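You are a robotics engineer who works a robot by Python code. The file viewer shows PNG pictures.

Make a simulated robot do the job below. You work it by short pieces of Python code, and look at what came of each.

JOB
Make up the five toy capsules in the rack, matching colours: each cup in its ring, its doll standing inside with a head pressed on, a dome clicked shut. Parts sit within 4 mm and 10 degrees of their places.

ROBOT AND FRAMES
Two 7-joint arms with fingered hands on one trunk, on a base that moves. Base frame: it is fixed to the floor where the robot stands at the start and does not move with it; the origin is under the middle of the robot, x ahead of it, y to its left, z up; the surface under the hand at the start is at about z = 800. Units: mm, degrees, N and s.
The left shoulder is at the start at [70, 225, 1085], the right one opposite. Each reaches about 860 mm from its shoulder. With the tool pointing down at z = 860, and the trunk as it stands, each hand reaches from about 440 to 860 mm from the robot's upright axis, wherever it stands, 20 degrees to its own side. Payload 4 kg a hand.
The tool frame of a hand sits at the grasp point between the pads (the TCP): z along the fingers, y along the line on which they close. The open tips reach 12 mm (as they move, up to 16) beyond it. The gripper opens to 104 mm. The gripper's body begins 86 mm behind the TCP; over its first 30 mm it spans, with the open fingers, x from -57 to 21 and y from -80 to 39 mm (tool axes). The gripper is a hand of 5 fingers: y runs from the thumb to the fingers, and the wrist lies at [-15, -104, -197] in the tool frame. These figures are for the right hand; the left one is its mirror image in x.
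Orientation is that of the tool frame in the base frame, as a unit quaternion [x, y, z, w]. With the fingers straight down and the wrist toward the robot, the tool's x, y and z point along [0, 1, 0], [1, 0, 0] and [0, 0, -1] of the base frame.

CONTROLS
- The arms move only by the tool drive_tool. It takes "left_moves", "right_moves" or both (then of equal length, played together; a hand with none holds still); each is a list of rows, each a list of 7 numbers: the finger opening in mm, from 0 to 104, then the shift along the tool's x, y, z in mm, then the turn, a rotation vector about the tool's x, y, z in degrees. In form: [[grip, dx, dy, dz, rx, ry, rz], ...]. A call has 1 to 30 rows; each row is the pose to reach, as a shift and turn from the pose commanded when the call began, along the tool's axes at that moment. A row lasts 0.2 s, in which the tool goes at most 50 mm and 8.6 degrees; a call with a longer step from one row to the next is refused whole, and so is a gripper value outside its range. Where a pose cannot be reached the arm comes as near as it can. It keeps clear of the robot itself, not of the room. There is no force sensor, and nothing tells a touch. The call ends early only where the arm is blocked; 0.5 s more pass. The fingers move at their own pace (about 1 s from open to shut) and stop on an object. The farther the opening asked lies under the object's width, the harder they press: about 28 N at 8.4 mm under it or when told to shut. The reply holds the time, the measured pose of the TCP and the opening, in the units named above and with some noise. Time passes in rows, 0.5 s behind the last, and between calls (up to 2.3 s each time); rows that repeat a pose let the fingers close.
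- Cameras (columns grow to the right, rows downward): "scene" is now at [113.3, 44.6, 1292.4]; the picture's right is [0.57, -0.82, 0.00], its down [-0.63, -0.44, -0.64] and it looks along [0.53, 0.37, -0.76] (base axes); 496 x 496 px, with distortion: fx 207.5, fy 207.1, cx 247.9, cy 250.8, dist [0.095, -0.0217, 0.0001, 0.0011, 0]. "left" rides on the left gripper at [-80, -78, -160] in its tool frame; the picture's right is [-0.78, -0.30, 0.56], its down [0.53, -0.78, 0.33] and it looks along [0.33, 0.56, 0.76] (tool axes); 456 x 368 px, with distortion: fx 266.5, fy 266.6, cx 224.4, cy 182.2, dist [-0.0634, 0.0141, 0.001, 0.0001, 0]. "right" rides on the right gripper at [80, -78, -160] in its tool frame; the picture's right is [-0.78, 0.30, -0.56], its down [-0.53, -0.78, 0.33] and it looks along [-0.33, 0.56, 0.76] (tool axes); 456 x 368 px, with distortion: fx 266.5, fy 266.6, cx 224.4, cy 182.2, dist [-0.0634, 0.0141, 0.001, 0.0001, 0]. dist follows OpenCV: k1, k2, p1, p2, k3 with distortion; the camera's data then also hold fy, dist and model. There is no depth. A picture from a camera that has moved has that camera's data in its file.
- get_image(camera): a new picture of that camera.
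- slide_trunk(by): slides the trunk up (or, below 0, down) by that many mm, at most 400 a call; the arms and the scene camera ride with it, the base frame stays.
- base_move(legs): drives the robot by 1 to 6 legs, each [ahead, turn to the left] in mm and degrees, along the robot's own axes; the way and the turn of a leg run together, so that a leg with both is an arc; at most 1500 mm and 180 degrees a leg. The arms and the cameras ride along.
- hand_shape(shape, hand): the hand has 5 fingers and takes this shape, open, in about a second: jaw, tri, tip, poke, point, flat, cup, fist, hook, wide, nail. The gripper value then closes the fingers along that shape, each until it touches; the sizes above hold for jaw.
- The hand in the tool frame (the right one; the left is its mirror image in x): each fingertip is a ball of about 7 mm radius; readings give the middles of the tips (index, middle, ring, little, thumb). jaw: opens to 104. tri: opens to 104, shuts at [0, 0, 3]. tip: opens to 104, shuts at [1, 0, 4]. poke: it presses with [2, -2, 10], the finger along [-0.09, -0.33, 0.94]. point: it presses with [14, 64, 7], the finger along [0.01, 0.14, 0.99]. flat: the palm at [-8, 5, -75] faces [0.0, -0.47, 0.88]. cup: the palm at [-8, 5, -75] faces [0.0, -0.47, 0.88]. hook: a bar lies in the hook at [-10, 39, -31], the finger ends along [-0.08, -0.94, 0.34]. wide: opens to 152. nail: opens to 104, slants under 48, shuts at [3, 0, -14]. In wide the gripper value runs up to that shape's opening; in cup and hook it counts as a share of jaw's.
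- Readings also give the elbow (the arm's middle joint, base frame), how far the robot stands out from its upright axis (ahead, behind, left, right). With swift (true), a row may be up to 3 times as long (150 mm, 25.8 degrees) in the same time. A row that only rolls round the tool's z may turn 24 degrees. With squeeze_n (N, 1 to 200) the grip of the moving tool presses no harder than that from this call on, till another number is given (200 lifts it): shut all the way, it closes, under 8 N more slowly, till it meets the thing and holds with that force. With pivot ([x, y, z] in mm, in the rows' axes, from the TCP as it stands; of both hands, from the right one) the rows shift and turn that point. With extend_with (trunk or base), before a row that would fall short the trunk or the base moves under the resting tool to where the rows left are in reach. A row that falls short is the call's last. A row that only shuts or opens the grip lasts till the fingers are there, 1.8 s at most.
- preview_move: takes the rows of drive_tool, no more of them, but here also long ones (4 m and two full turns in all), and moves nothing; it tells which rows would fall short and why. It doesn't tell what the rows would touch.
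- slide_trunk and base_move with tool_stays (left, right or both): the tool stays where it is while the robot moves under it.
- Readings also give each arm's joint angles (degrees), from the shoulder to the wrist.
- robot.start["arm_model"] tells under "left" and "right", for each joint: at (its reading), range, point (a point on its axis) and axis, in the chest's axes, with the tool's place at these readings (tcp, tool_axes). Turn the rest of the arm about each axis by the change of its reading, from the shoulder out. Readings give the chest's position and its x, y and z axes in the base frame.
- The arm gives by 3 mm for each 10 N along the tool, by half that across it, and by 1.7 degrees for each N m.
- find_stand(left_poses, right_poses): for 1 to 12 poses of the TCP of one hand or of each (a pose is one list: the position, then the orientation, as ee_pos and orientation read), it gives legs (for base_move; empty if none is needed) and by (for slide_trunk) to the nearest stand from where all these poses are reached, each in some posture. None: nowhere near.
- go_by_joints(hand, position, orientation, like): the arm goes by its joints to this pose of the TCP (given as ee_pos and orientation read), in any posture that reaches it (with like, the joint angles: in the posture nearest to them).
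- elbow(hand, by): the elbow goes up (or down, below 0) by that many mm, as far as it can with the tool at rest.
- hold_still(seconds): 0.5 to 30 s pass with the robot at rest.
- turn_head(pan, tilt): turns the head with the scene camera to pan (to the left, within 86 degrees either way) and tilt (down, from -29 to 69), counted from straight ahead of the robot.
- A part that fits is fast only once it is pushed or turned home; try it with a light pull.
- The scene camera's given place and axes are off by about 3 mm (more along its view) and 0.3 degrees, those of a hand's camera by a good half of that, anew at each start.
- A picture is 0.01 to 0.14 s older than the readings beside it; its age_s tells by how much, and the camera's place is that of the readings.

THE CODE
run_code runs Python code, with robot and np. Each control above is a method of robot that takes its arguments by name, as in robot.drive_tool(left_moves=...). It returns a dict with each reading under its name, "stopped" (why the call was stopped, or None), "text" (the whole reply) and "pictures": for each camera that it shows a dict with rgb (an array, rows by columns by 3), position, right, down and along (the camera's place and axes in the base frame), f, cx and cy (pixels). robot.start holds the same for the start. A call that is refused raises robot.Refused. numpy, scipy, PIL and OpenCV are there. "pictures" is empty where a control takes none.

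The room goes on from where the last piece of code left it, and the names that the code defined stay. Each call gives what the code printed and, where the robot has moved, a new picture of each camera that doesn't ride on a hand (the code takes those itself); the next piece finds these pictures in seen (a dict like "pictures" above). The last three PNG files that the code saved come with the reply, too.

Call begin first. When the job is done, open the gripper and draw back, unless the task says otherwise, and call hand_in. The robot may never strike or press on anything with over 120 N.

Request:
begin()

```text
The code runs in /workdir/runs/start0.
time_s: 0.0
left_ee_pos: [223.4, 298.7, 1111.5]
left_orientation: [0.706, 0.708, 0.001, -0.001]
left_width: 103.6
left_shape: jaw
left_fingertips: [[-5.7, 58.1, 3.5], [11.2, 59.0, 4.0], [28.7, 60.2, 0.5], [43.1, 56.9, -18.9], [-0.5, -59.4, 2.8]]
left_joint angles: [40.0, 93.4, 36.5, 142.3, -55.0, 110.0, -120.3]
left_elbow: [63.7, 555.6, 1122.0]
right_ee_pos: [436.8, 65.2, 1032.2]
right_orientation: [0.707, 0.707, 0.0, 0.0]
right_width: 103.8
right_shape: jaw
right_fingertips: [[6.5, 57.8, 2.6], [-11.2, 60.0, 3.7], [-27.9, 58.8, 0.4], [-42.7, 57.3, -18.7], [-0.5, -58.9, 2.0]]
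right_joint angles: [110.2, 8.8, -82.0, 108.7, -104.2, 100.1, -82.5]
right_elbow: [377.7, -253.0, 1201.1]
trunk travel left (down, up): [-580.0, 360.0]
robot x, y, heading: [-2.6, 0.7, -0.4]
stands out: [512.0, 270.0, 623.0, 317.0]
chest position: [1.0, -0.4, 1085.5]
chest axes: [[1.0, 0.0, -0.0001], [0.0, 1.0, -0.0002], [0.0001, 0.0002, 1.0]]
head pan, tilt: [35.1, 49.8]
at 0 s; pictures: scene
```

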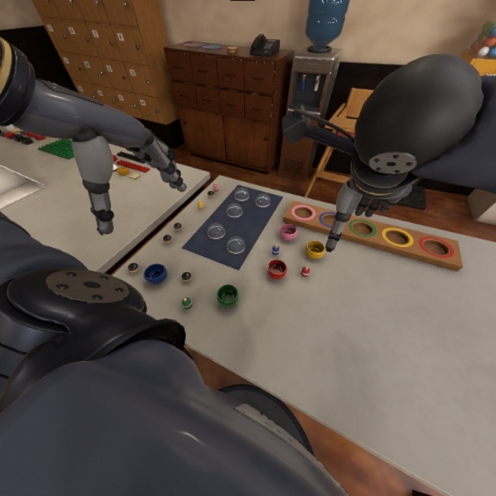

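```python
from PIL import Image
import cv2, json
print(robot.start.keys())
for k,v in robot.start.items():
    if k not in ('pictures','text'): print(k, v)
def save(p,name,s=2):
    im=Image.fromarray(p['rgb']); im=im.resize((im.width*s,im.height*s),Image.LANCZOS); im.save(name)
P={}
for c in ['scene','left','right']:
    r=robot.get_image(camera=c)
    p=r['pictures'][c]; P[c]=p
    print({k:v for k,v in p.items() if k!='rgb'})
    save(p,c+'.png',3 if c=='scene' else 2)
print(r.keys())
```

```text
dict_keys(['stopped', 'text', 'time_s', 'left_ee_pos', 'left_orientation', 'left_width', 'left_shape', 'left_fingertips', 'left_joint angles', 'left_elbow', 'right_ee_pos', 'right_orientation', 'right_width', 'right_shape', 'right_fingertips', 'right_joint angles', 'right_elbow', 'trunk travel left (down, up)', 'robot x, y, heading', 'stands out', 'chest position', 'chest axes', 'head pan, tilt', 'pictures', 'arm_model'])
stopped None
time_s 0.0
left_ee_pos [223.4, 298.7, 1111.5]
left_orientation [0.706, 0.708, 0.001, -0.001]
left_width 103.6
left_shape jaw
left_fingertips [[-5.7, 58.1, 3.5], [11.2, 59.0, 4.0], [28.7, 60.2, 0.5], [43.1, 56.9, -18.9], [-0.5, -59.4, 2.8]]
left_joint angles [40.0, 93.4, 36.5, 142.3, -55.0, 110.0, -120.3]
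left_elbow [63.7, 555.6, 1122.0]
right_ee_pos [436.8, 65.2, 1032.2]
right_orientation [0.707, 0.707, 0.0, 0.0]
right_width 103.8
right_shape jaw
right_fingertips [[6.5, 57.8, 2.6], [-11.2, 60.0, 3.7], [-27.9, 58.8, 0.4], [-42.7, 57.3, -18.7], [-0.5, -58.9, 2.0]]
right_joint angles [110.2, 8.8, -82.0, 108.7, -104.2, 100.1, -82.5]
right_elbow [377.7, -253.0, 1201.1]
trunk travel left (down, up) [-580.0, 360.0]
robot x, y, heading [-2.6, 0.7, -0.4]
stands out [512.0, 270.0, 623.0, 317.0]
chest position [1.0, -0.4, 1085.5]
chest axes [[1.0, 0.0, -0.0001], [0.0, 1.0, -0.0002], [0.0001, 0.0002, 1.0]]
head pan, tilt [35.1, 49.8]
arm_model {'left': {'at': [40.02, 93.41, 36.52, 142.27, -54.99, 110.0, -120.31], 'range': [[-66.0, 170.0], [-23.0, 147.0], [-147.0, 147.0], [2.0, 144.0], [-164.0, 164.0], [-115.0, 115.0], [-172.0, 172.0]], 'point': [[69.9, 154.8, 0.1], [69.9, 224.8, 0.1], [66.1, 323.6, 4.6], [61.9, 553.5, 34.6], [82.3, 484.7, 106.0], [118.8, 313.7, 223.7], [151.9, 313.7, 179.8]], 'axis': [[0.0, -1.0, -0.0002], [0.7657, -0.0001, 0.6432], [0.0382, -0.9982, -0.0457], [0.9717, 0.0478, -0.2315], [-0.173, 0.8112, -0.5585], [0.6894, 0.5047, 0.5196], [-0.6019, 0.0, 0.7986]], 'slides': [False, False, False, False, False, False, False], 'tcp': [223.2, 298.7, 26.5], 'tool_axes': [[-0.0001, 1.0, 0.0], [1.0, 0.0001, 0.0001], [0.0001, 0.0, -1.0]]}, 'right': {'at': [110.21, 8.81, -82.04, 108.7, -104.23, 100.12, -82.52], 'range': [[-66.0, 170.0], [-23.0, 147.0], [-147.0, 147.0], [2.0, 144.0], [-164.0, 164.0], [-115.0, 115.0], [-172.0, 172.0]], 'point': [[69.9, -155.2, 0.0], [69.9, -225.2, 0.0], [161.7, -240.4, 33.8], [377.8, -256.2, 116.4], [375.3, -156.0, 130.3], [331.5, 49.8, 143.7], [364.6, 49.8, 99.7]], 'axis': [[0.0, -1.0, -0.0002], [0.3456, 0.0002, -0.9384], [0.9273, -0.1532, 0.3415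], [-0.3621, -0.137, 0.922], [-0.2077, 0.9761, 0.0634], [-0.7918, -0.1298, -0.5968], [0.6019, 0.0, -0.7986]], 'slides': [False, False, False, False, False, False, False], 'tcp': [436.0, 64.8, -53.6], 'tool_axes': [[0.0004, 1.0, 0.0003], [1.0, -0.0004, 0.0001], [0.0001, 0.0003, -1.0]]}}
{'position': array([ 113.3,   44.6, 1292.4]), 'right': array([ 5.750e-01, -8.182e-01,  1.000e-04]), 'down': array([-0.6253, -0.4395, -0.6448]), 'along': array([ 0.5276,  0.3707, -0.7644]), 'f': 207.5, 'cx': 247.9, 'cy': 250.8, 'fy': 207.1, 'dist': array([ 0.095 , -0.0217,  0.0001,  0.0011,  0.    ]), 'model': 'radial', 'age_s': 0.042}
{'position': array([ 147. ,  218.1, 1271.5]), 'right': array([-0.2962, -0.7766, -0.556 ]), 'down': array([-0.7781,  0.5339, -0.331 ]), 'along': array([ 0.5539,  0.3346, -0.7624]), 'f': 266.5, 'cx': 224.4, 'cy': 182.2, 'fy': 266.6, 'dist': array([-0.0634,  0.0141,  0.001 ,  0.0001,  0.    ]), 'model': 'radial', 'age_s': 0.04}
{'position': array([ 359.1,  144.8, 1192.9]), 'right': array([ 0.295 , -0.7765,  0.5568]), 'down': array([-0.7778, -0.5336, -0.3321]), 'along': array([ 0.5549, -0.3351, -0.7614]), 'f': 266.5, 'cx': 224.4, 'cy': 182.2, 'fy': 266.6, 'dist': array([-0.0634,  0.0141,  0.001 ,  0.0001,  0.    ]), 'model': 'radial', 'age_s': 0.031}
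dict_keys(['stopped', 'text', 'taken', 'pictures'])
at 0 s; pictures: scene.png, left.png, right.png
```

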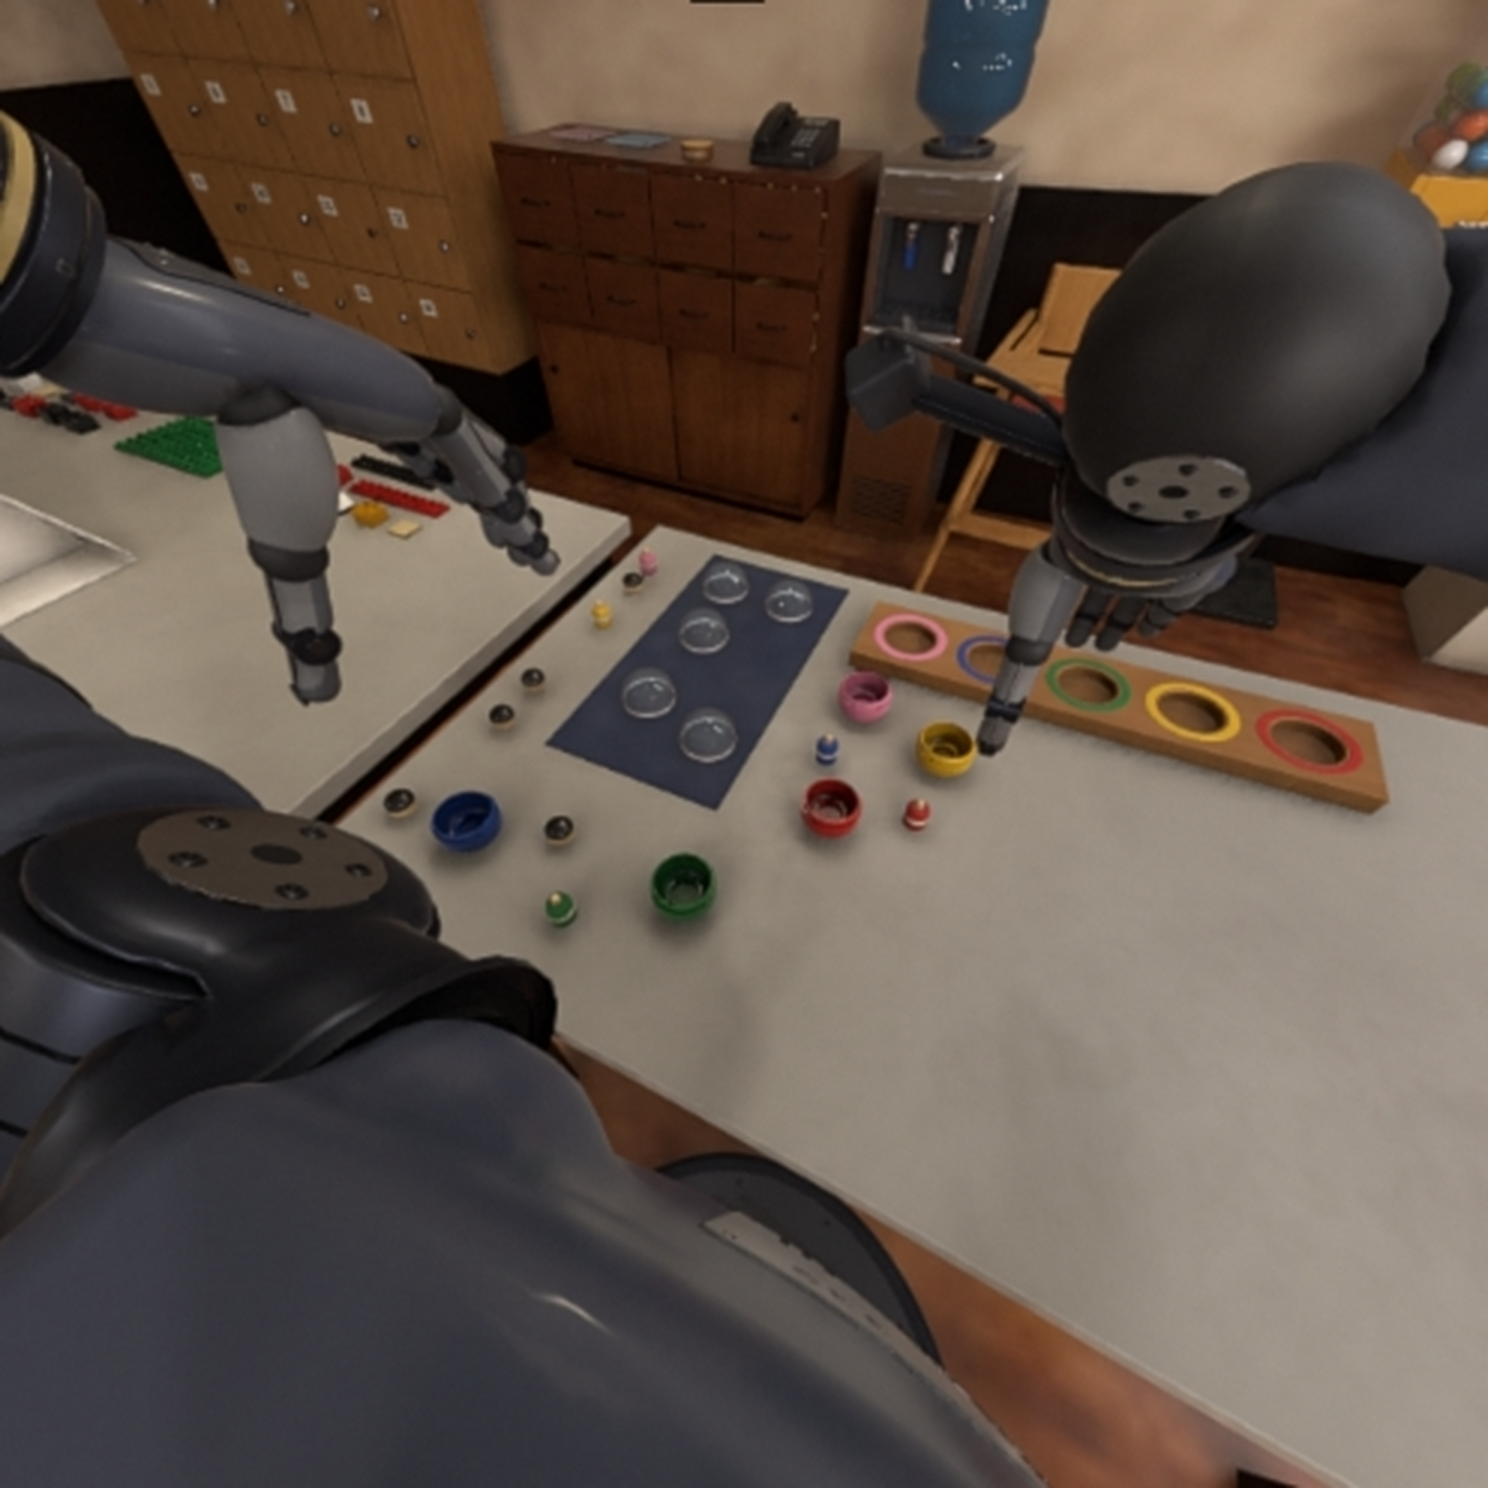

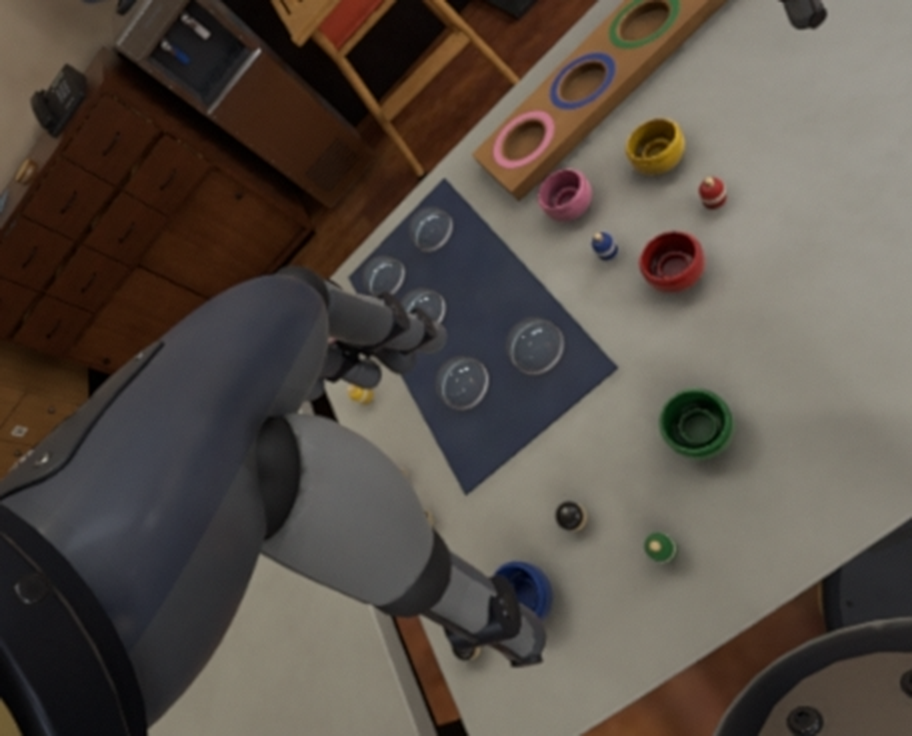

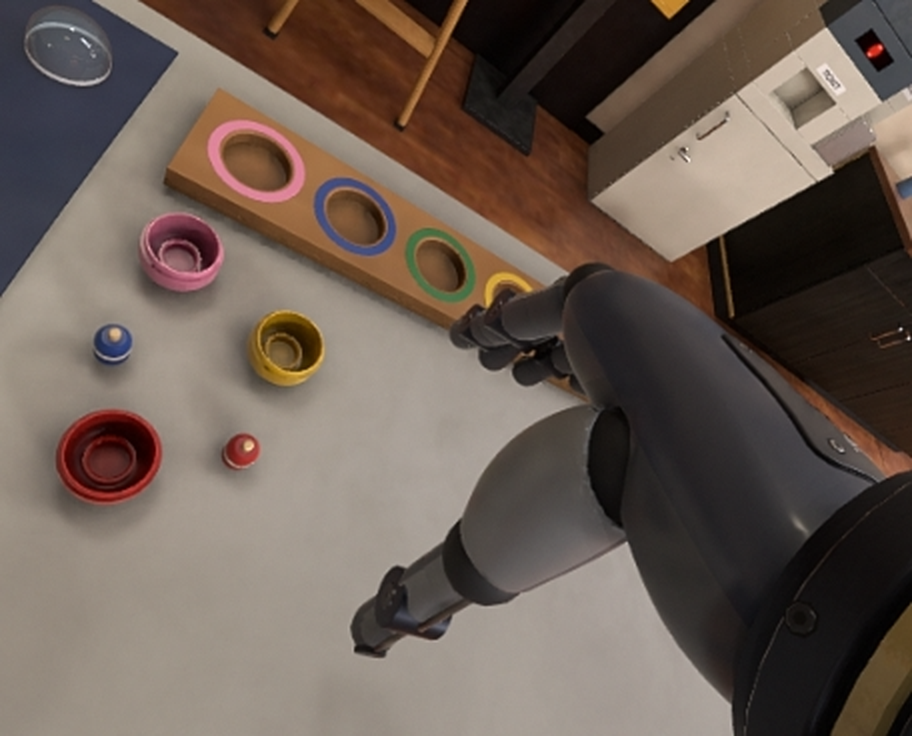

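```python
from scipy.spatial.transform import Rotation as Rot
from scipy.optimize import least_squares
np.set_printoptions(precision=1,suppress=True)
def camR(p):
    R=np.array([p['right'],p['down'],p['along']],float)
    U,S,Vt=np.linalg.svd(R); return U@Vt
def Kof(p): return np.array([[p['f'],0,p['cx']],[0,p['fy'],p['cy']],[0,0,1.]])
def proj(p,X):
    X=np.asarray(X,float); sh=X.shape
    Y=(X.reshape(-1,3)-p['position'])@camR(p).T
    x=Y[:,0]/Y[:,2]; y=Y[:,1]/Y[:,2]; k1,k2,p1,p2,k3=p['dist']
    r2=x*x+y*y; f=1+k1*r2+k2*r2*r2+k3*r2**3
    xd=x*f+2*p1*x*y+p2*(r2+2*x*x); yd=y*f+p1*(r2+2*y*y)+2*p2*x*y
    o=np.stack([p['f']*xd+p['cx'],p['fy']*yd+p['cy']],1)
    o[(Y[:,2]<1)|(r2>3.2)]=-1e4
    return o.reshape(sh[:-1]+(2,))
def ray(p,uv):
    uv=np.asarray(uv,float).reshape(-1,1,2)
    n=cv2.undistortPointsIter(uv,Kof(p),np.array(p['dist'],float),None,None,(3,50,1e-9)).reshape(-1,2)
    d=np.c_[n,np.ones(len(n))]@camR(p); d/=np.linalg.norm(d,axis=1,keepdims=True)
    return d
def onz(p,uv,z):
    d=ray(p,uv); t=(z-p['position'][2])/d[:,2]
    o=p['position']+d*t[:,None]
    return o[0] if np.ndim(uv)==1 else o
def tri(obs):
    A=np.zeros((3,3)); b=np.zeros(3)
    for p,uv in obs:
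        d=ray(p,uv)[0]; M=np.eye(3)-np.outer(d,d); A+=M; b+=M@p['position']
    X=np.linalg.solve(A,b)
    return X,[float(np.linalg.norm(proj(p,X)-uv).round(1)) for p,uv in obs]
def top(p,x0,x1,y0,y1,z,s=2,grid=50):
    xs=np.arange(x1,x0,-1/s); ys=np.arange(y1,y0,-1/s)
    Yg,Xg=np.meshgrid(ys,xs)
    uv=proj(p,np.stack([Xg,Yg,np.full_like(Xg,z)],-1)).astype(np.float32)
    im=cv2.remap(p['rgb'],uv[...,0],uv[...,1],cv2.INTER_CUBIC)
    im=np.ascontiguousarray(im)
    if grid:
        for x in range(int(np.ceil(x0/grid)*grid),int(x1),grid):
            r=int((x1-x)*s); cv2.line(im,(0,r),(12,r),(255,255,0),1); cv2.putText(im,str(x),(14,r+4),0,0.4,(255,255,0),1)
            for y in range(int(np.ceil(y0/grid)*grid),int(y1),grid):
                cv2.drawMarker(im,(int((y1-y)*s),r),(0,255,255),cv2.MARKER_CROSS,5,1)
        for y in range(int(np.ceil(y0/grid)*grid),int(y1),grid):
            c=int((y1-y)*s); cv2.line(im,(c,0),(c,12),(255,255,0),1); cv2.putText(im,str(y),(c-12,24),0,0.4,(255,255,0),1)
    return im
def crop(p,uv,w=40,s=8):
    u,v=uv; M=np.array([[s,0,-(u-w)*s],[0,s,-(v-w)*s]],float)
    return cv2.warpAffine(p['rgb'],M,(2*w*s,2*w*s),flags=cv2.INTER_CUBIC)
def sv(im,n): Image.fromarray(im).save(n)
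sv(top(P['scene'],150,800,-250,650,800,1.6),'t.png')
S=P['scene'];L=P['left'];Rr=P['right']
def s3(u,v): return ((u+.5)/3-.5,(v+.5)/3-.5)
def s2(u,v): return ((u+.5)/2-.5,(v+.5)/2-.5)
print('mat corner',tri([(S,s3(717,809)),(L,s2(619,368))]))
print('mat corner2',tri([(S,s3(849,591)),(L,s2(445,179)),(Rr,s2(179,52))]))
print('mat corner3',tri([(S,s3(547,743)),(L,s2(466,494))]))
print('pink ring',tri([(S,s3(910,637)),(L,s2(524,140)),(Rr,s2(256,161))]))
print('blue doll tip',tri([(S,s3(828,738)),(L,s2(598,237)),(Rr,s2(114,333))]))
print('red doll tip',tri([(S,s3(920,803)),(L,s2(709,182)),(Rr,s2(248,446))]))
print('red cup',tri([(S,s3(831,801)),(L,s2(671,257)),(Rr,s2(109,456))]))
sv(np.hstack([crop(Rr,(90,180),80,5),crop(L,(310,230),80,5)]),'c.png')
```

```text
mat corner (array([373.7, 261.6, 807.3]), [0.9, 1.4])
mat corner2 (array([765.3, 332.3, 795.6]), [0.5, 0.6, 1.2])
mat corner3 (array([343.3, 458.2, 801.9]), [0.7, 1.0])
pink ring (array([687.2, 215.5, 825.6]), [0.3, 0.5, 0.5])
blue doll tip (array([494.3, 211.1, 831.2]), [0.4, 0.6, 1.0])
red doll tip (array([471.6, 103.9, 833.5]), [0.6, 1.0, 1.2])
red cup (array([426.9, 169.8, 833.6]), [0.6, 1.1, 0.8])
at 0 s; pictures: t.png, c.png
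```

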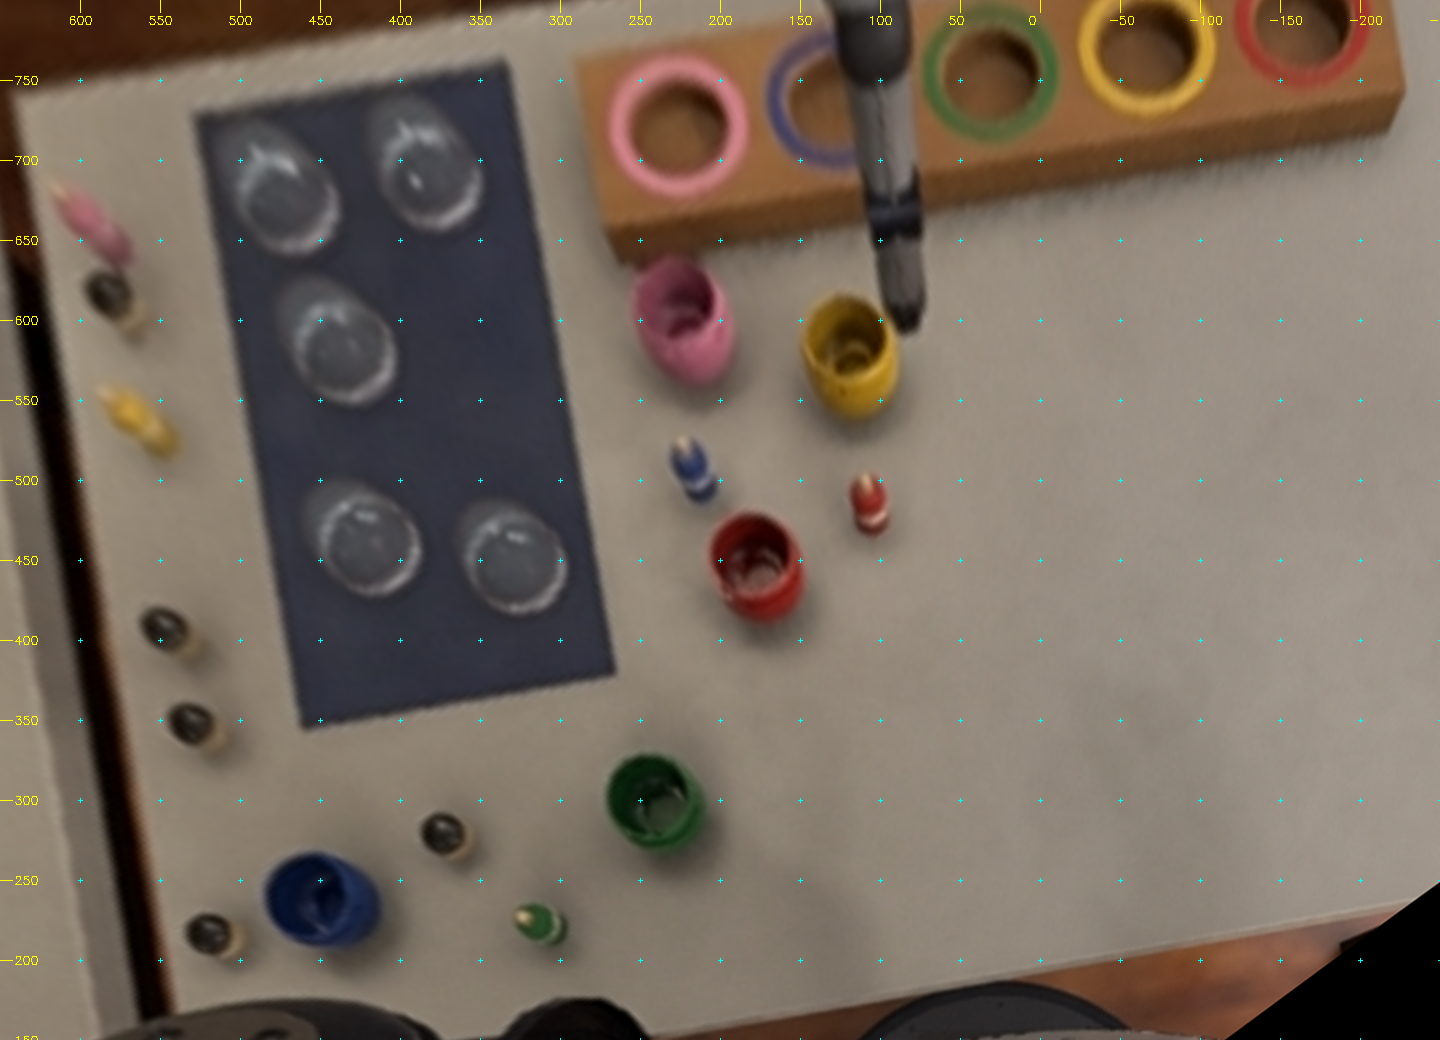

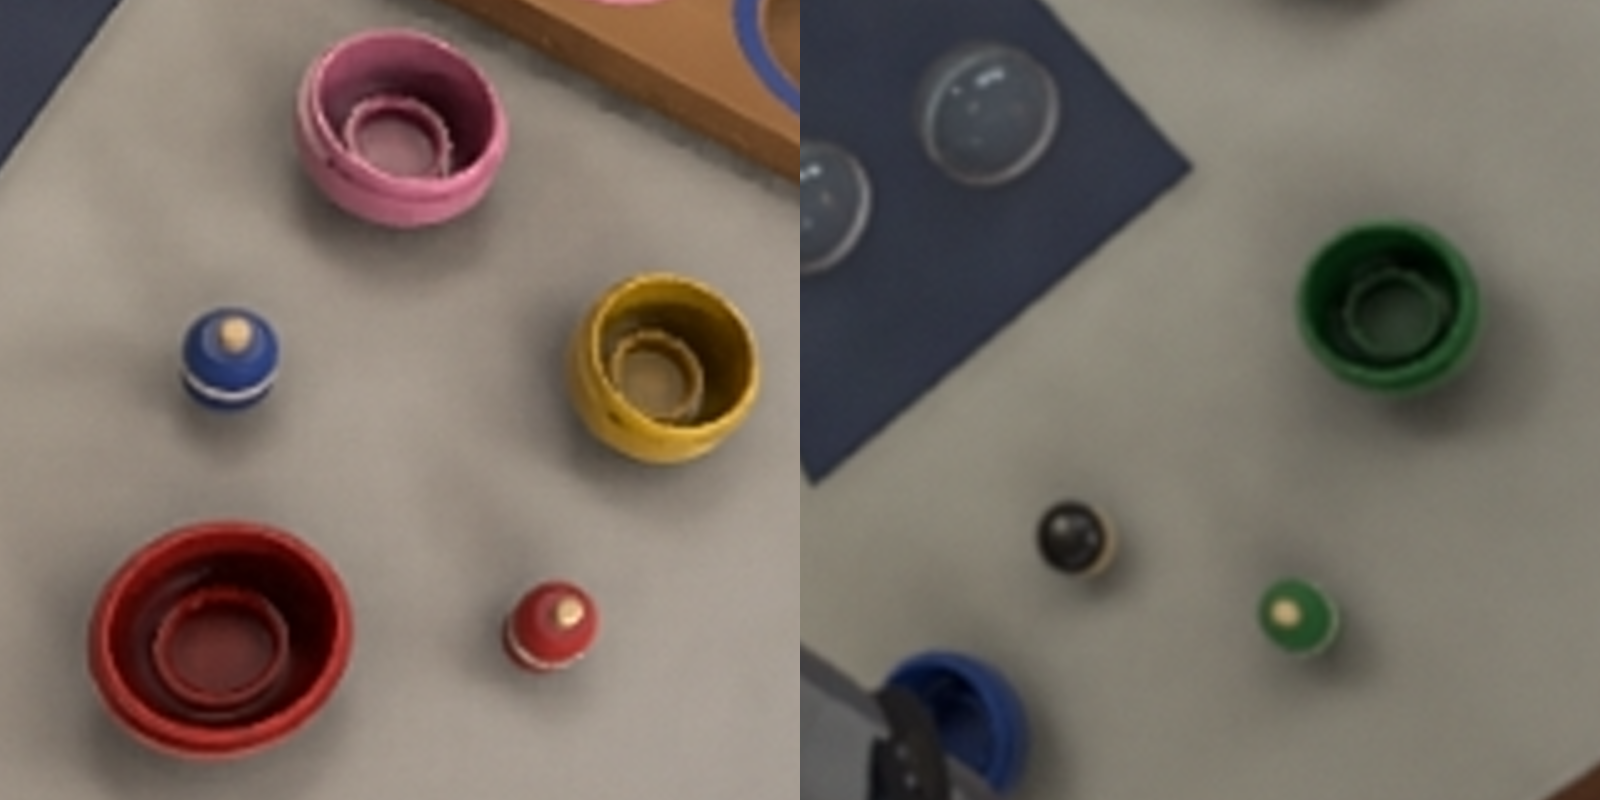

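```python
import time
def Rdown(yaw):
    a=np.radians(yaw); y=np.array([np.cos(a),np.sin(a),0]); z=np.array([0,0,-1.]); return np.stack([np.cross(y,z),y,z],1)
def pose7(p,R): return [float(v) for v in p]+[float(v) for v in Rot.from_matrix(R).as_quat()]
AM=robot.start['arm_model']
def fk(h,q):
    m=AM[h]; R=np.eye(3); t=np.zeros(3); pts=[]
    for i in range(7):
        a=np.array(m['axis'][i]); a/=np.linalg.norm(a); p=np.array(m['point'][i])
        pts.append(R@p+t)
        Ri=Rot.from_rotvec(a*np.radians(q[i]-m['at'][i])).as_matrix()
        t=t+R@(p-Ri@p); R=R@Ri
    return R@np.array(m['tcp'])+t, R@np.array(m['tool_axes']).T, np.array(pts)
t0=time.time()
r=robot.find_stand(left_poses=[pose7([217,300,820],Rdown(45))]); print(r, time.time()-t0)
pts={'ringP':(687,215),'ringG':(718,30),'ringR':(748,-155),'dollG':(217,300),'cupG':(287,230),'cupB':(228,432),'h1':(212,503),'h2':(275,357),'dollP':(640,572),'cupR':(427,170),'dollR':(472,104),'dome':(670,462)}
for k,(x,y) in pts.items():
    out=[]
    for yaw in (-90,-60,-30,0,30,60,90):
        r=robot.find_stand(left_poses=[pose7([x,y,820],Rdown(yaw)),pose7([x,y,900],Rdown(yaw))])
        out.append((yaw,r.get('legs')==[] ,r.get('by')))
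    print(k,out)
print(time.time()-t0)
```

```text
{'stopped': None, 'text': 'legs: []\nby: 200.0', 'legs': [], 'by': 200.0, 'pictures': {}} 0.30880117416381836
ringP [(-90, False, 0.0), (-60, False, 0.0), (-30, False, 0.0), (0, True, 0.0), (30, False, 0.0), (60, False, 0.0), (90, False, 0.0)]
ringG [(-90, False, 0.0), (-60, False, 0.0), (-30, False, 0.0), (0, False, 0.0), (30, False, 0.0), (60, False, 0.0), (90, False, 0.0)]
ringR [(-90, False, 0.0), (-60, False, 0.0), (-30, False, 0.0), (0, False, 0.0), (30, False, 0.0), (60, False, 100.0), (90, False, 0.0)]
dollG [(-90, True, 0.0), (-60, False, 0.0), (-30, True, 200.0), (0, False, 0.0), (30, True, -300.0), (60, True, -300.0), (90, False, 0.0)]
cupG [(-90, True, 0.0), (-60, False, 0.0), (-30, True, 200.0), (0, False, 0.0), (30, False, 0.0), (60, False, 0.0), (90, False, 0.0)]
cupB [(-90, True, 0.0), (-60, True, 0.0), (-30, True, 0.0), (0, True, 100.0), (30, False, 0.0), (60, True, 200.0), (90, False, 0.0)]
h1 [(-90, True, 0.0), (-60, True, 0.0), (-30, True, 0.0), (0, True, 0.0), (30, True, 0.0), (60, False, 0.0), (90, False, 0.0)]
h2 [(-90, True, 0.0), (-60, True, 0.0), (-30, True, 100.0), (0, False, 0.0), (30, False, 0.0), (60, True, 200.0), (90, False, 0.0)]
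dollP [(-90, False, 0.0), (-60, False, 0.0), (-30, False, 0.0), (0, False, 0.0), (30, False, 0.0), (60, False, 0.0), (90, False, 0.0)]
cupR [(-90, True, 0.0), (-60, True, 0.0), (-30, True, 0.0), (0, True, 0.0), (30, True, 0.0), (60, False, 0.0), (90, False, 0.0)]
dollR [(-90, True, 0.0), (-60, True, 0.0), (-30, True, 0.0), (0, True, 100.0), (30, False, 0.0), (60, True, 200.0), (90, True, 100.0)]
dome [(-90, False, 0.0), (-60, False, 0.0), (-30, False, 0.0), (0, False, 0.0), (30, False, 0.0), (60, False, 0.0), (90, False, 0.0)]
29.672447681427002
at 0 s; pictures: scene
```

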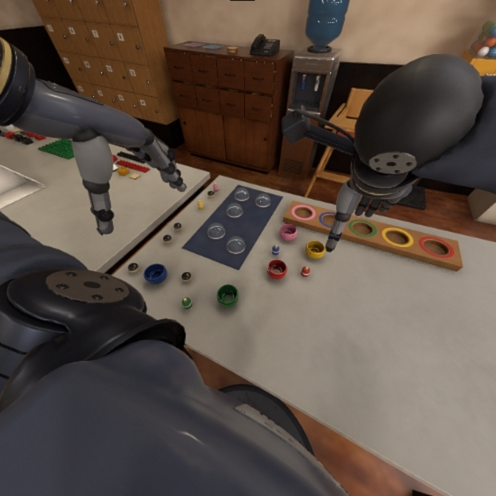

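```python
def fkJ(h,q):
    m=AM[h]; R=np.eye(3); t=np.zeros(3); pts=[]; ax=[]
    for i in range(7):
        a=AX[h][i]; p=PT[h][i]
        pts.append(R@p+t); ax.append(R@a)
        th=np.radians(q[i]-m['at'][i]); Kx=KX[h][i]
        Ri=np.eye(3)+np.sin(th)*Kx+(1-np.cos(th))*Kx@Kx
        t=t+R@(p-Ri@p); R=R@Ri
    P_=R@np.array(m['tcp'])+t; pts=np.array(pts); ax=np.array(ax)
    J=np.vstack([np.cross(ax,P_-pts).T,200*ax.T])*np.pi/180
    return P_,R@np.array(m['tool_axes']).T,pts,J
AX={h:[np.array(a)/np.linalg.norm(a) for a in AM[h]['axis']] for h in AM}
PT={h:[np.array(a) for a in AM[h]['point']] for h in AM}
KX={h:[np.array([[0,-a[2],a[1]],[a[2],0,-a[0]],[-a[1],a[0],0]]) for a in AX[h]] for h in AM}
RNG={h:np.array(AM[h]['range']) for h in AM}
def ik(h,p,R,q0,it=60,center=True):
    q=np.array(q0,float); lo,hi=RNG[h].T
    for k in range(it):
        P_,R_,pts,J=fkJ(h,q)
        e=np.r_[p-P_,200*cv2.Rodrigues(R@R_.T)[0].ravel()]
        Jp=J.T@np.linalg.inv(J@J.T+0.05*np.eye(6))
        dq=Jp@e
        if center and k<it-8:
            g=np.exp(-(q-lo)/12)-np.exp(-(hi-q)/12)
            dq+=(np.eye(7)-Jp@J)@(g*15)
        mx=np.abs(dq).max()
        if mx>15: dq*=15/mx
        q=np.clip(q+dq,lo,hi)
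    P_,R_,pts,J=fkJ(h,q)
    e=np.r_[p-P_,200*cv2.Rodrigues(R@R_.T)[0].ravel()]
    return q,np.linalg.norm(e),np.minimum(q-lo,hi-q).min(),pts[3]
qL=np.array(robot.start['left_joint angles']); qR=np.array(robot.start['right_joint angles'])
seed=np.array([60,50,-40,90,-90,90,-90.])
t0=time.time()
for dz in (0,-100,150):
  print('trunk',dz)
  for k,(x,y) in pts.items():
    out=[]
    for yaw in (-120,-90,-60,-30,0,30,60):
        best=(-1,None)
        for s_ in (qL,):
            q,e,m,el=ik('left',np.array([x,y,830-1085.5-dz]),Rdown(yaw),s_,40)
            if e<1 and m>best[0]: best=(m,q)
        out.append('%4d'%best[0])
    print('%6s'%k,' '.join(out))
print(time.time()-t0)
```

```text
trunk 0
 ringP   -1   -1   -1   -1   -1   -1   -1
 ringG   -1   -1   -1   -1   -1   -1   -1
 ringR   -1   -1   -1   -1   -1   -1   -1
 dollG   -1   -1   -1   -1   -1   -1   -1
  cupG   -1   -1   -1   -1   -1   -1   -1
  cupB   -1   -1   -1   -1   -1   -1   -1
    h1   -1   -1   -1   -1   -1    2   -1
    h2   -1   -1   -1   -1   -1   -1   -1
 dollP   -1   -1   -1   -1   -1   22   24
  cupR   -1   -1   -1    8    5   -1   -1
 dollR   -1   -1    4    3   -1   -1   -1
  dome   -1   -1   -1   -1    0   27   25
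trunk -100
 ringP   -1   -1   -1   -1   -1   -1   -1
 ringG   -1   -1   -1   -1   -1   -1   -1
 ringR   -1   -1   -1   -1   -1   -1   -1
 dollG   -1   -1   -1   -1   -1   -1   -1
  cupG   -1   -1   -1   -1   -1   -1   -1
  cupB   -1   -1   -1   -1   -1   -1   -1
    h1   -1   -1   -1   -1   -1    1   -1
    h2   -1   -1   -1   -1   -1   -1   -1
 dollP   -1   -1   -1   -1   -1   19   27
  cupR   -1   -1   -1    8    4    4   -1
 dollR   -1   -1   -1    9    2   -1   -1
  dome   -1   -1   -1   -1   -1   11    5
trunk 150
 ringP   -1   -1   -1   -1   -1   -1   -1
 ringG   -1   -1   -1   -1   -1   -1   -1
 ringR   -1   -1   -1   -1   -1   -1   -1
 dollG   -1   -1   -1   -1   -1   -1   -1
  cupG   -1   -1   -1    4   -1   -1    6
  cupB   -1   -1   -1   -1   -1    6   -1
    h1   -1   -1   -1   -1   -1    7   -1
    h2   -1   -1   -1   -1    7   -1   -1
 dollP   -1   -1   -1   -1   -1   21   23
  cupR   -1   -1    5   14   -1   11   -1
 dollR   -1   -1   15   13   -1   -1   -1
  dome   -1   -1   -1   -1   -1   22   23
4.2609663009643555
at 0 s; pictures: none, as the robot has not moved
```

```python
rng=np.random.default_rng(0)
def ikall(h,p,R,n=12):
    sols=[]
    lo,hi=RNG[h].T
    for i in range(n):
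        q0=lo+(hi-lo)*(0.15+0.7*rng.random(7))
        q,e,m,el=ik(h,np.array(p,float),R,q0,50)
        if e<1 and not any(np.abs(q-s[1]).max()<8 for s in sols): sols.append((m,q,el))
    return sorted(sols,key=lambda s:-s[0])
for k,yaw in (('ringP',0),('cupR',0),('dollG',0),('dollG',60),('h1',30),('ringR',-30)):
    x,y=pts[k]
    print(k,yaw)
    for m,q,el in ikall('left',[x,y,830-1085.5],Rdown(yaw),20): print('   %.0f'%m,q,el)
```

```text
ringP 0
   46 [ 67.9  36.3 -64.4  80.   46.9 -69.3  40.9] [329.3 405.9 -95.9]
   44 [  88.1   38.9  -97.4   80.  -118.8   55.3 -127.7] [338.9 416.7 -11.2]
   40 [  93.8   38.  -106.7   80.    65.1  -51.    55. ] [341.6 412.8  12.4]
   36 [  75.    38.4  -76.4   80.  -127.6   64.4 -134.5] [332.7 414.4 -65.2]
   33 [ 50.8  22.4 -29.9  80.   26.3 -82.3  23. ] [ 320.2  341.2 -181.9]
   30 [  66.9   35.9  -62.7   80.  -134.    70.  -139.8] [ 328.8  404.1 -100.5]
   30 [ 47.4  15.5 -19.3  80.   18.  -85.3  15.6] [ 318.2  306.7 -202.2]
   19 [ 45.1  -3.8   5.7  80.   -4.5 -87.8  -4.9] [ 317.4  205.1 -218.1]
cupR 0
   5 [-57.  138.8  38.5 139.   42.2 -60.5 112.5] [293.5 432.9 126.7]
   5 [  31.8   42.   -39.5  139.    28.  -103.5   57. ] [ 216.8  436.1 -207.5]
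   5 [ 38.9  47.3 -47.9 139.   31.6 -99.7  63.8] [ 227.8  457.1 -174.3]
   5 [ 58.6  54.8 -69.9 139.   37.3 -91.   76.4] [ 248.9  483.7 -101.1]
   5 [ 69.2  56.4 -81.6 139.   39.2 -87.   81.6] [257.3 488.6 -67.7]
   5 [  89.7   55.8 -103.9  139.    41.6  -79.2   90.8] [271.4 486.8  -5.6]
   5 [  99.9   53.7 -115.   139.    42.4  -74.8   95.8] [278.1 480.1  27.9]
   5 [  48.9   52.1  -59.2  139.  -144.9   95.1 -109. ] [ 239.7  474.5 -134.4]
   1 [  15.    13.3  -16.3  139.     6.3 -113.9   22.7] [ 171.8  295.5 -306.4]
   1 [  11.8   -0.7   -9.3  139.    -5.  -114.1    6.1] [ 156.7  217.6 -318.8]
dollG 0
dollG 60
h1 30
   3 [-40.2  20.9  71.8 141.4  54.2 -89.8   8.1] [-120.1  360.3 -234.1]
   3 [ 31.7 139.4 -88.3 141.4   0.4 -19.5 115.7] [-54.5 454.7 202.4]
   3 [ 53.4 139.9 -95.1 141.4  36.6 -25.4  71.8] [-123.4  452.6  141.7]
   3 [ 60.  140.4 -97.2 141.4  43.3 -28.9  62.7] [-140.7  450.3  118.8]
   3 [  71.8  141.9 -100.5  141.4   51.1  -36.2   50.3] [-166.3  444.    73.9]
   3 [ 109.3   19.3  107.7  141.4  -55.1  -86.9 -137.8] [359.8 352.   95.4]
   3 [ -0.2 142.3 -78.8 141.4 133.7  31.2  -5.9] [ 74.8 442.2 249.1]
   3 [  74.4  142.3 -101.2  141.4 -127.7   37.9 -131.9] [-170.9  442.3   63.4]
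   3 [  60.4  140.5  -97.3  141.4 -136.4   29.2 -117.7] [-141.6  450.1  117.6]
ringR -30
at 0 s; pictures: none, as the robot has not moved
```

```python
ST={}
def upd(r):
    for k,v in r.items():
        if k not in('pictures','text'): ST[k]=v
    if r.get('stopped'): print('STOPPED:',r['stopped'])
    return r
def meas(h,r=None):
    r=r or ST
    return np.array(r[h+'_ee_pos'],float),Rot.from_quat(r[h+'_orientation']).as_matrix()
A=[];B=[];C=[]
for i in range(6):
    r=upd(robot.hold_still(seconds=0.5)); A.append(r['left_ee_pos']+r['left_orientation']+[r['left_width']]+r['robot x, y, heading'])
    p=robot.get_image(camera='left')['pictures']['left']; B.append(np.r_[p['position'],p['along']*1000])
np.set_printoptions(precision=3,suppress=True,linewidth=160)
print(np.array(A)); print(np.array(B))
np.set_printoptions(precision=1,suppress=True,linewidth=160)
r=upd(robot.slide_trunk(by=120)); print(r['text'])
```

```text
[[ 223.4    298.7   1111.5      0.706    0.708    0.001   -0.001  103.6     -2.6      0.7     -0.4  ]
 [ 223.4    298.7   1111.5      0.706    0.708    0.001   -0.001  103.6     -2.6      0.7     -0.4  ]
 [ 223.4    298.7   1111.5      0.706    0.708    0.001   -0.001  103.6     -2.6      0.7     -0.4  ]
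 [ 223.4    298.7   1111.5      0.706    0.708    0.001   -0.001  103.6     -2.6      0.7     -0.4  ]
 [ 223.4    298.7   1111.5      0.706    0.708    0.001   -0.001  103.6     -2.6      0.7     -0.4  ]
 [ 223.4    298.7   1111.5      0.706    0.708    0.001   -0.001  103.6     -2.6      0.7     -0.4  ]]
[[ 146.9  218.1 1271.5  554.   334.5 -762.3]
 [ 147.   218.1 1271.5  553.9  334.6 -762.3]
 [ 147.   218.1 1271.5  553.9  334.6 -762.4]
 [ 147.   218.1 1271.5  553.9  334.5 -762.4]
 [ 147.   218.1 1271.5  553.9  334.6 -762.4]
 [ 147.   218.1 1271.5  553.9  334.6 -762.4]]
time_s: 5.1
left_ee_pos: [224.6, 299.7, 1230.6]
left_orientation: [0.706, 0.708, 0.0, 0.0]
left_width: 103.6
left_shape: jaw
left_fingertips: [[-5.7, 58.1, 3.5], [11.2, 59.0, 4.0], [28.7, 60.2, 0.5], [43.1, 56.9, -18.9], [-0.5, -59.4, 2.8]]
left_joint angles: [39.1, 93.2, 37.5, 142.3, -55.0, 110.2, -120.2]
left_elbow: [62.4, 555.0, 1242.1]
right_ee_pos: [437.0, 64.8, 1150.1]
right_orientation: [0.708, 0.707, 0.0, 0.0]
right_width: 103.8
right_shape: jaw
right_fingertips: [[6.5, 57.8, 2.6], [-11.2, 60.0, 3.7], [-27.9, 58.8, 0.4], [-42.7, 57.3, -18.7], [-0.5, -58.9, 2.0]]
right_joint angles: [110.2, 8.8, -82.1, 108.7, -104.2, 100.1, -82.5]
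right_elbow: [380.0, -255.3, 1321.2]
trunk travel left (down, up): [-700.0, 240.0]
robot x, y, heading: [-2.6, 0.7, -0.4]
stands out: [513.0, 270.0, 623.0, 317.0]
chest position: [0.2, 0.6, 1205.1]
chest axes: [[1.0, 0.0, -0.0005], [0.0, 1.0, -0.0003], [0.0005, 0.0003, 1.0]]
head pan, tilt: [35.1, 49.8]
at 5 s; pictures: scene
```

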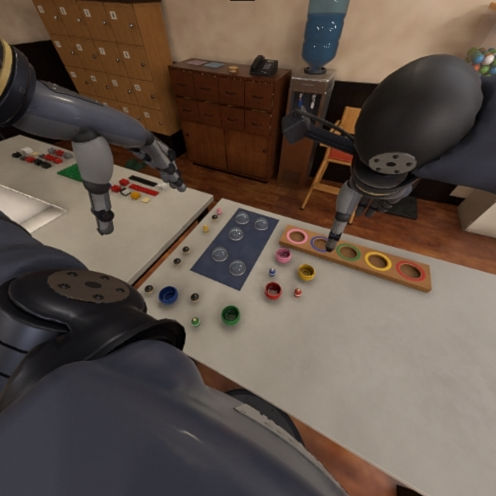

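```python
ch=np.array(ST['chest position'])
for h,p,yaw in (('right',[500,-280,1080],0),('left',[500,330,1050],0)):
    print(h)
    for m,q,el in ikall(h,np.array(p)-ch,Rdown(yaw),20): print('   %.0f'%m,q,el)
```

```text
right
   21 [  66.4   65.   -47.5  123.1 -116.4   89.5 -130.9] [ 215.3 -518.1  -48.7]
   21 [ -29.6  121.8   31.7  123.1 -101.3   51.7 -117.6] [ 175.  -500.2  150.5]
   21 [ 118.6   69.6 -108.5  123.1   72.3  -69.9   57.1] [ 189.5 -527.9   57.9]
   21 [ 91.3  70.1 -77.2 123.1  68.5 -79.2  53.7] [ 200.5 -528.8    7.5]
   21 [ 67.2  65.3 -48.5 123.1  63.8 -89.   49.3] [ 214.7 -518.8  -46.4]
   21 [-38.  116.5  43.1 123.1  76.4 -58.6  60.6] [ 179.4 -514.6  116.6]
   20 [ 57.7  60.6 -36.2 123.1  60.4 -95.   46.1] [ 224.3 -506.8  -78.4]
left
   23 [-30.6 112.   28.8 121.2  74.5 -51.6  54.1] [152.3 527.2 105.3]
   23 [ 50.7  71.  -36.1 121.2  62.9 -82.2  41.3] [171.8 533.  -62.4]
   23 [ 86.9  77.6 -78.4 121.2  67.8 -71.1  46.5] [160.3 542.8  -0.7]
   23 [ -23.1  119.8   16.6  121.2 -103.1   42.9 -122.9] [153.8 508.2 148.3]
   23 [ -31.2  111.6   29.6  121.2 -105.6   52.1 -126.1] [152.3 528.  102.9]
   23 [101.5  77.7 -94.7 121.2  69.  -68.1  47.8] [158.  543.   16.5]
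   23 [  76.7   76.8  -66.9  121.2 -113.2   73.5 -134.5] [162.2 542.  -13.6]
   23 [ 100.5   77.8  -93.5  121.2 -111.1   68.3 -132.2] [158.1 543.1  15.3]
at 5 s; pictures: none, as the robot has not moved
```

```python
CMD={}
def gbj(h,p,R,like=None):
    kw=dict(hand=h,position=[float(v) for v in p],orientation=[float(v) for v in Rot.from_matrix(R).as_quat()])
    if like is not None: kw['like']=[float(v) for v in like]
    r=upd(robot.go_by_joints(**kw)); CMD[h]=(np.array(p,float),R.copy())
    print(h,r[h+'_ee_pos'],r[h+'_orientation'],r[h+'_joint angles'],r[h+'_elbow'])
    return r
try:
    gbj('right',[520,-280,1120],Rdown(0),[67.2,65.3,-48.5,123.1,63.8,-89.,49.3])
except robot.Refused as e: print('ref',e)
try:
    gbj('left',[520,330,1100],Rdown(0),[50.7,71.,-36.1,121.2,62.9,-82.2,41.3])
except robot.Refused as e: print('ref',e)
def pic(c):
    return robot.get_image(camera=c)['pictures'][c]
p=pic('left'); save(p,'left.png')
print(ST['chest position'])
```

```text
right [519.5, -280.0, 1119.4] [0.708, 0.707, 0.0, 0.0] [72.3, 60.1, -46.3, 117.0, 65.4, -94.8, 45.9] [241.9, -504.4, 1165.7]
left [519.4, 330.4, 1099.1] [0.707, 0.707, 0.0, -0.001] [59.1, 64.4, -33.9, 115.2, 64.7, -91.8, 36.9] [210.7, 518.4, 1143.3]
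[1.0, -0.0, 1205.0]
at 17 s; pictures: scene, left.png
```

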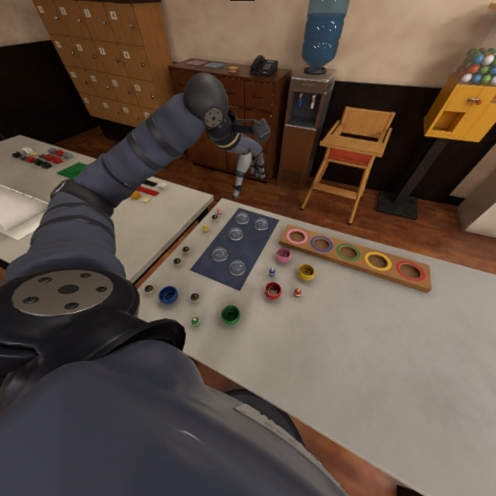

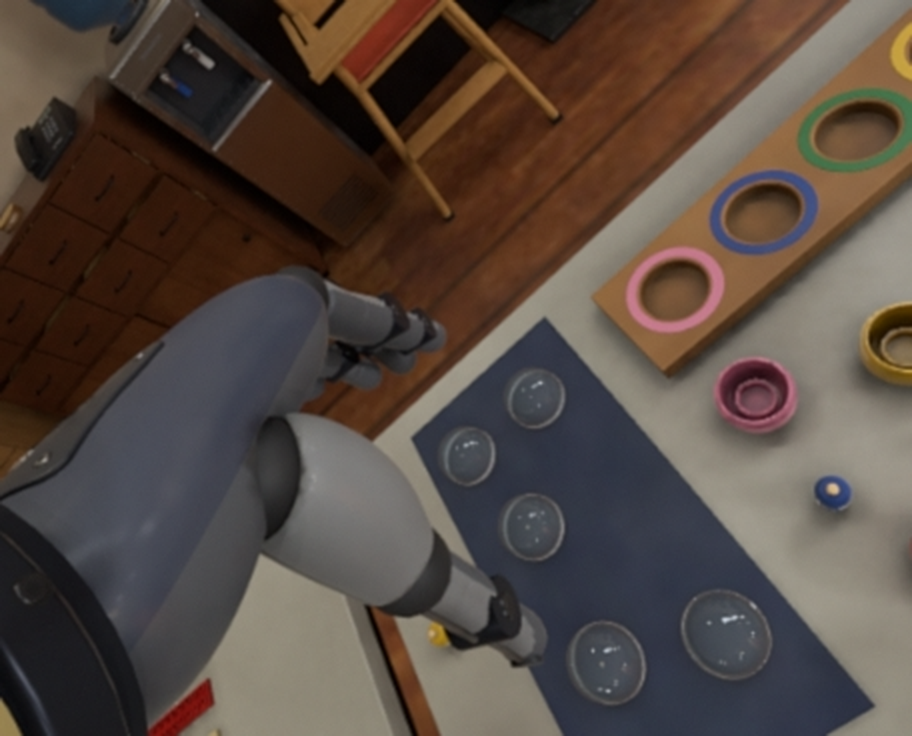

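```python
GRIP={'left':104.,'right':104.}
def rows_to(h,wps,step=40,astep=7.5,grip=None):
    p0,R0=CMD[h]; rows=[]; pp,RR=p0,R0
    g=GRIP[h] if grip is None else grip
    poses=[]
    for wp in wps:
        p=np.array(wp[0],float); R=wp[1] if wp[1] is not None else RR
        st=wp[2] if len(wp)>2 and wp[2] else step
        rv=Rot.from_matrix(RR.T@R).as_rotvec()
        n=max(1,int(np.ceil(max(np.linalg.norm(p-pp)/st,np.degrees(np.linalg.norm(rv))/astep)-1e-6)))
        for i in range(1,n+1):
            poses.append((pp+(p-pp)*i/n,RR@Rot.from_rotvec(rv*i/n).as_matrix()))
        pp,RR=p,R
    return poses,g
def rel(h,poses,g):
    p0,R0=CMD[h]
    return [[float(g)]+[float(v) for v in R0.T@(p-p0)]+[float(v) for v in np.degrees(Rot.from_matrix(R0.T@R).as_rotvec())] for p,R in poses]
class Stop(Exception): pass
def path(h,wps,step=40,astep=7.5,grip=None,check=True,quiet=False,**kw):
    poses,g=rows_to(h,wps,step,astep,grip)
    while poses:
        part,poses=poses[:30],poses[30:]
        rows=rel(h,part,g)
        if check:
            pr=robot.preview_move(**{h+'_moves':rows})
            if not okprev(pr): raise Stop('preview: '+pr['text'])
        r=upd(robot.drive_tool(**{h+'_moves':rows},**kw)); GRIP[h]=g
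        CMD[h]=part[-1]
        if r['stopped']:
            CMD[h]=meas(h); raise Stop(r['text'])
    p,R=meas(h)
    if not quiet: print(h,'at',p,'err',p-CMD[h][0],'rot',np.degrees(Rot.from_matrix(R@CMD[h][1].T).as_rotvec()),'w',r[h+'_width'],'q',np.round(r[h+'_joint angles']).astype(int),'chest z',r['chest position'][2])
    return r
def move(h,p,R=None,**kw): return path(h,[(p,R)],**kw)
poses,g=rows_to('right',[([480,-60,1000],Rdown(30))])
print(robot.preview_move(right_moves=rel('right',poses,g)))
poses,g=rows_to('right',[([980,-60,1000],Rdown(30))])
print(robot.preview_move(right_moves=rel('right',poses,g)))
```

```text
{'stopped': None, 'text': 'every row is in reach\nright fingertips at the last pose, as now bent (base frame): [[527.0, -26.0, 997.0], [537.0, -40.0, 996.0], [546.0, -54.0, 1000.0], [551.0, -69.0, 1019.0], [429.0, -89.0, 998.0]]', 'every row is in reach': '', 'right fingertips at the last pose, as now bent (base frame)': [[527.0, -26.0, 997.0], [537.0, -40.0, 996.0], [546.0, -54.0, 1000.0], [551.0, -69.0, 1019.0], [429.0, -89.0, 998.0]], 'pictures': {}}
{'stopped': None, 'text': 'right hand would fall short: row 9, 10, 11, 12, 13, 14 (row 9: the arm is stretched; short by 14.0 mm and 1.0 degrees; no clear posture reaches the last pose from here; it does with the base 300.0 mm ahead and 0.0 to the left; with extend_with the robot looks for a place from which the rows are in reach)\nright fingertips at the last pose, as now bent (base frame): [[1027.0, -26.0, 997.0], [1037.0, -40.0, 996.0], [1046.0, -54.0, 1000.0], [1051.0, -69.0, 1019.0], [929.0, -89.0, 998.0]]', 'right hand would fall short': 'row 9, 10, 11, 12, 13, 14 (row 9: the arm is stretched; short by 14.0 mm and 1.0 degrees; no clear posture reaches the last pose from here; it does with the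 base 300.0 mm ahead and 0.0 to the left; with extend_with the robot looks for a place from which the rows are in reach)', 'right fingertips at the last pose, as now bent (base frame)': [[1027.0, -26.0, 997.0], [1037.0, -40.0, 996.0], [1046.0, -54.0, 1000.0], [1051.0, -69.0, 1019.0], [929.0, -89.0, 998.0]], 'pictures': {}}
at 17 s; pictures: scene
```

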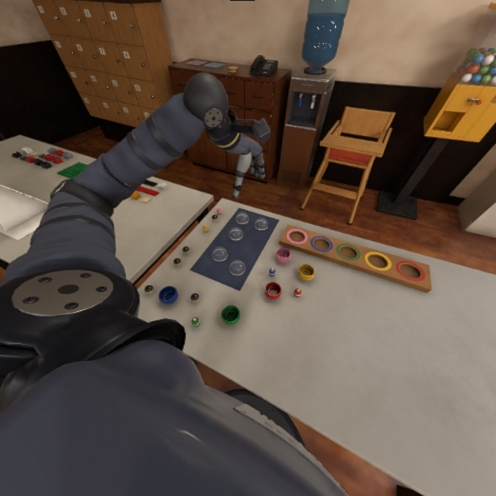

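```python
def okprev(pr): return 'every row is in reach' in pr['text']
LOG=[]
def shot(c,tag=''):
    p=pic(c); p['tag']=tag; p['cam']=c
    if c!='scene': p['ee']=meas(c); p['cmd']=CMD[c]; p['w']=ST[c+'_width']
    LOG.append(p); return p
move('right',[480,-30,960],Rdown(30))
a=shot('right')
move('right',[490,30,890],Rdown(40))
b=shot('right')
save(a,'a.png');save(b,'b.png',3)
```

```text
right at [480.  -30.5 959.6] err [ 0.  -0.5 -0.4] rot [-0.4  0.1  0.2] w 103.8 q [ 60  32 -66 120  44 -83  47] chest z 1206.1
right at [491.   26.1 889. ] err [ 1.  -3.9 -1. ] rot [-0.2 -0.1 -0.3] w 103.8 q [ 56  24 -72 108  39 -71  38] chest z 1206.1
at 20 s; pictures: scene, a.png, b.png
```

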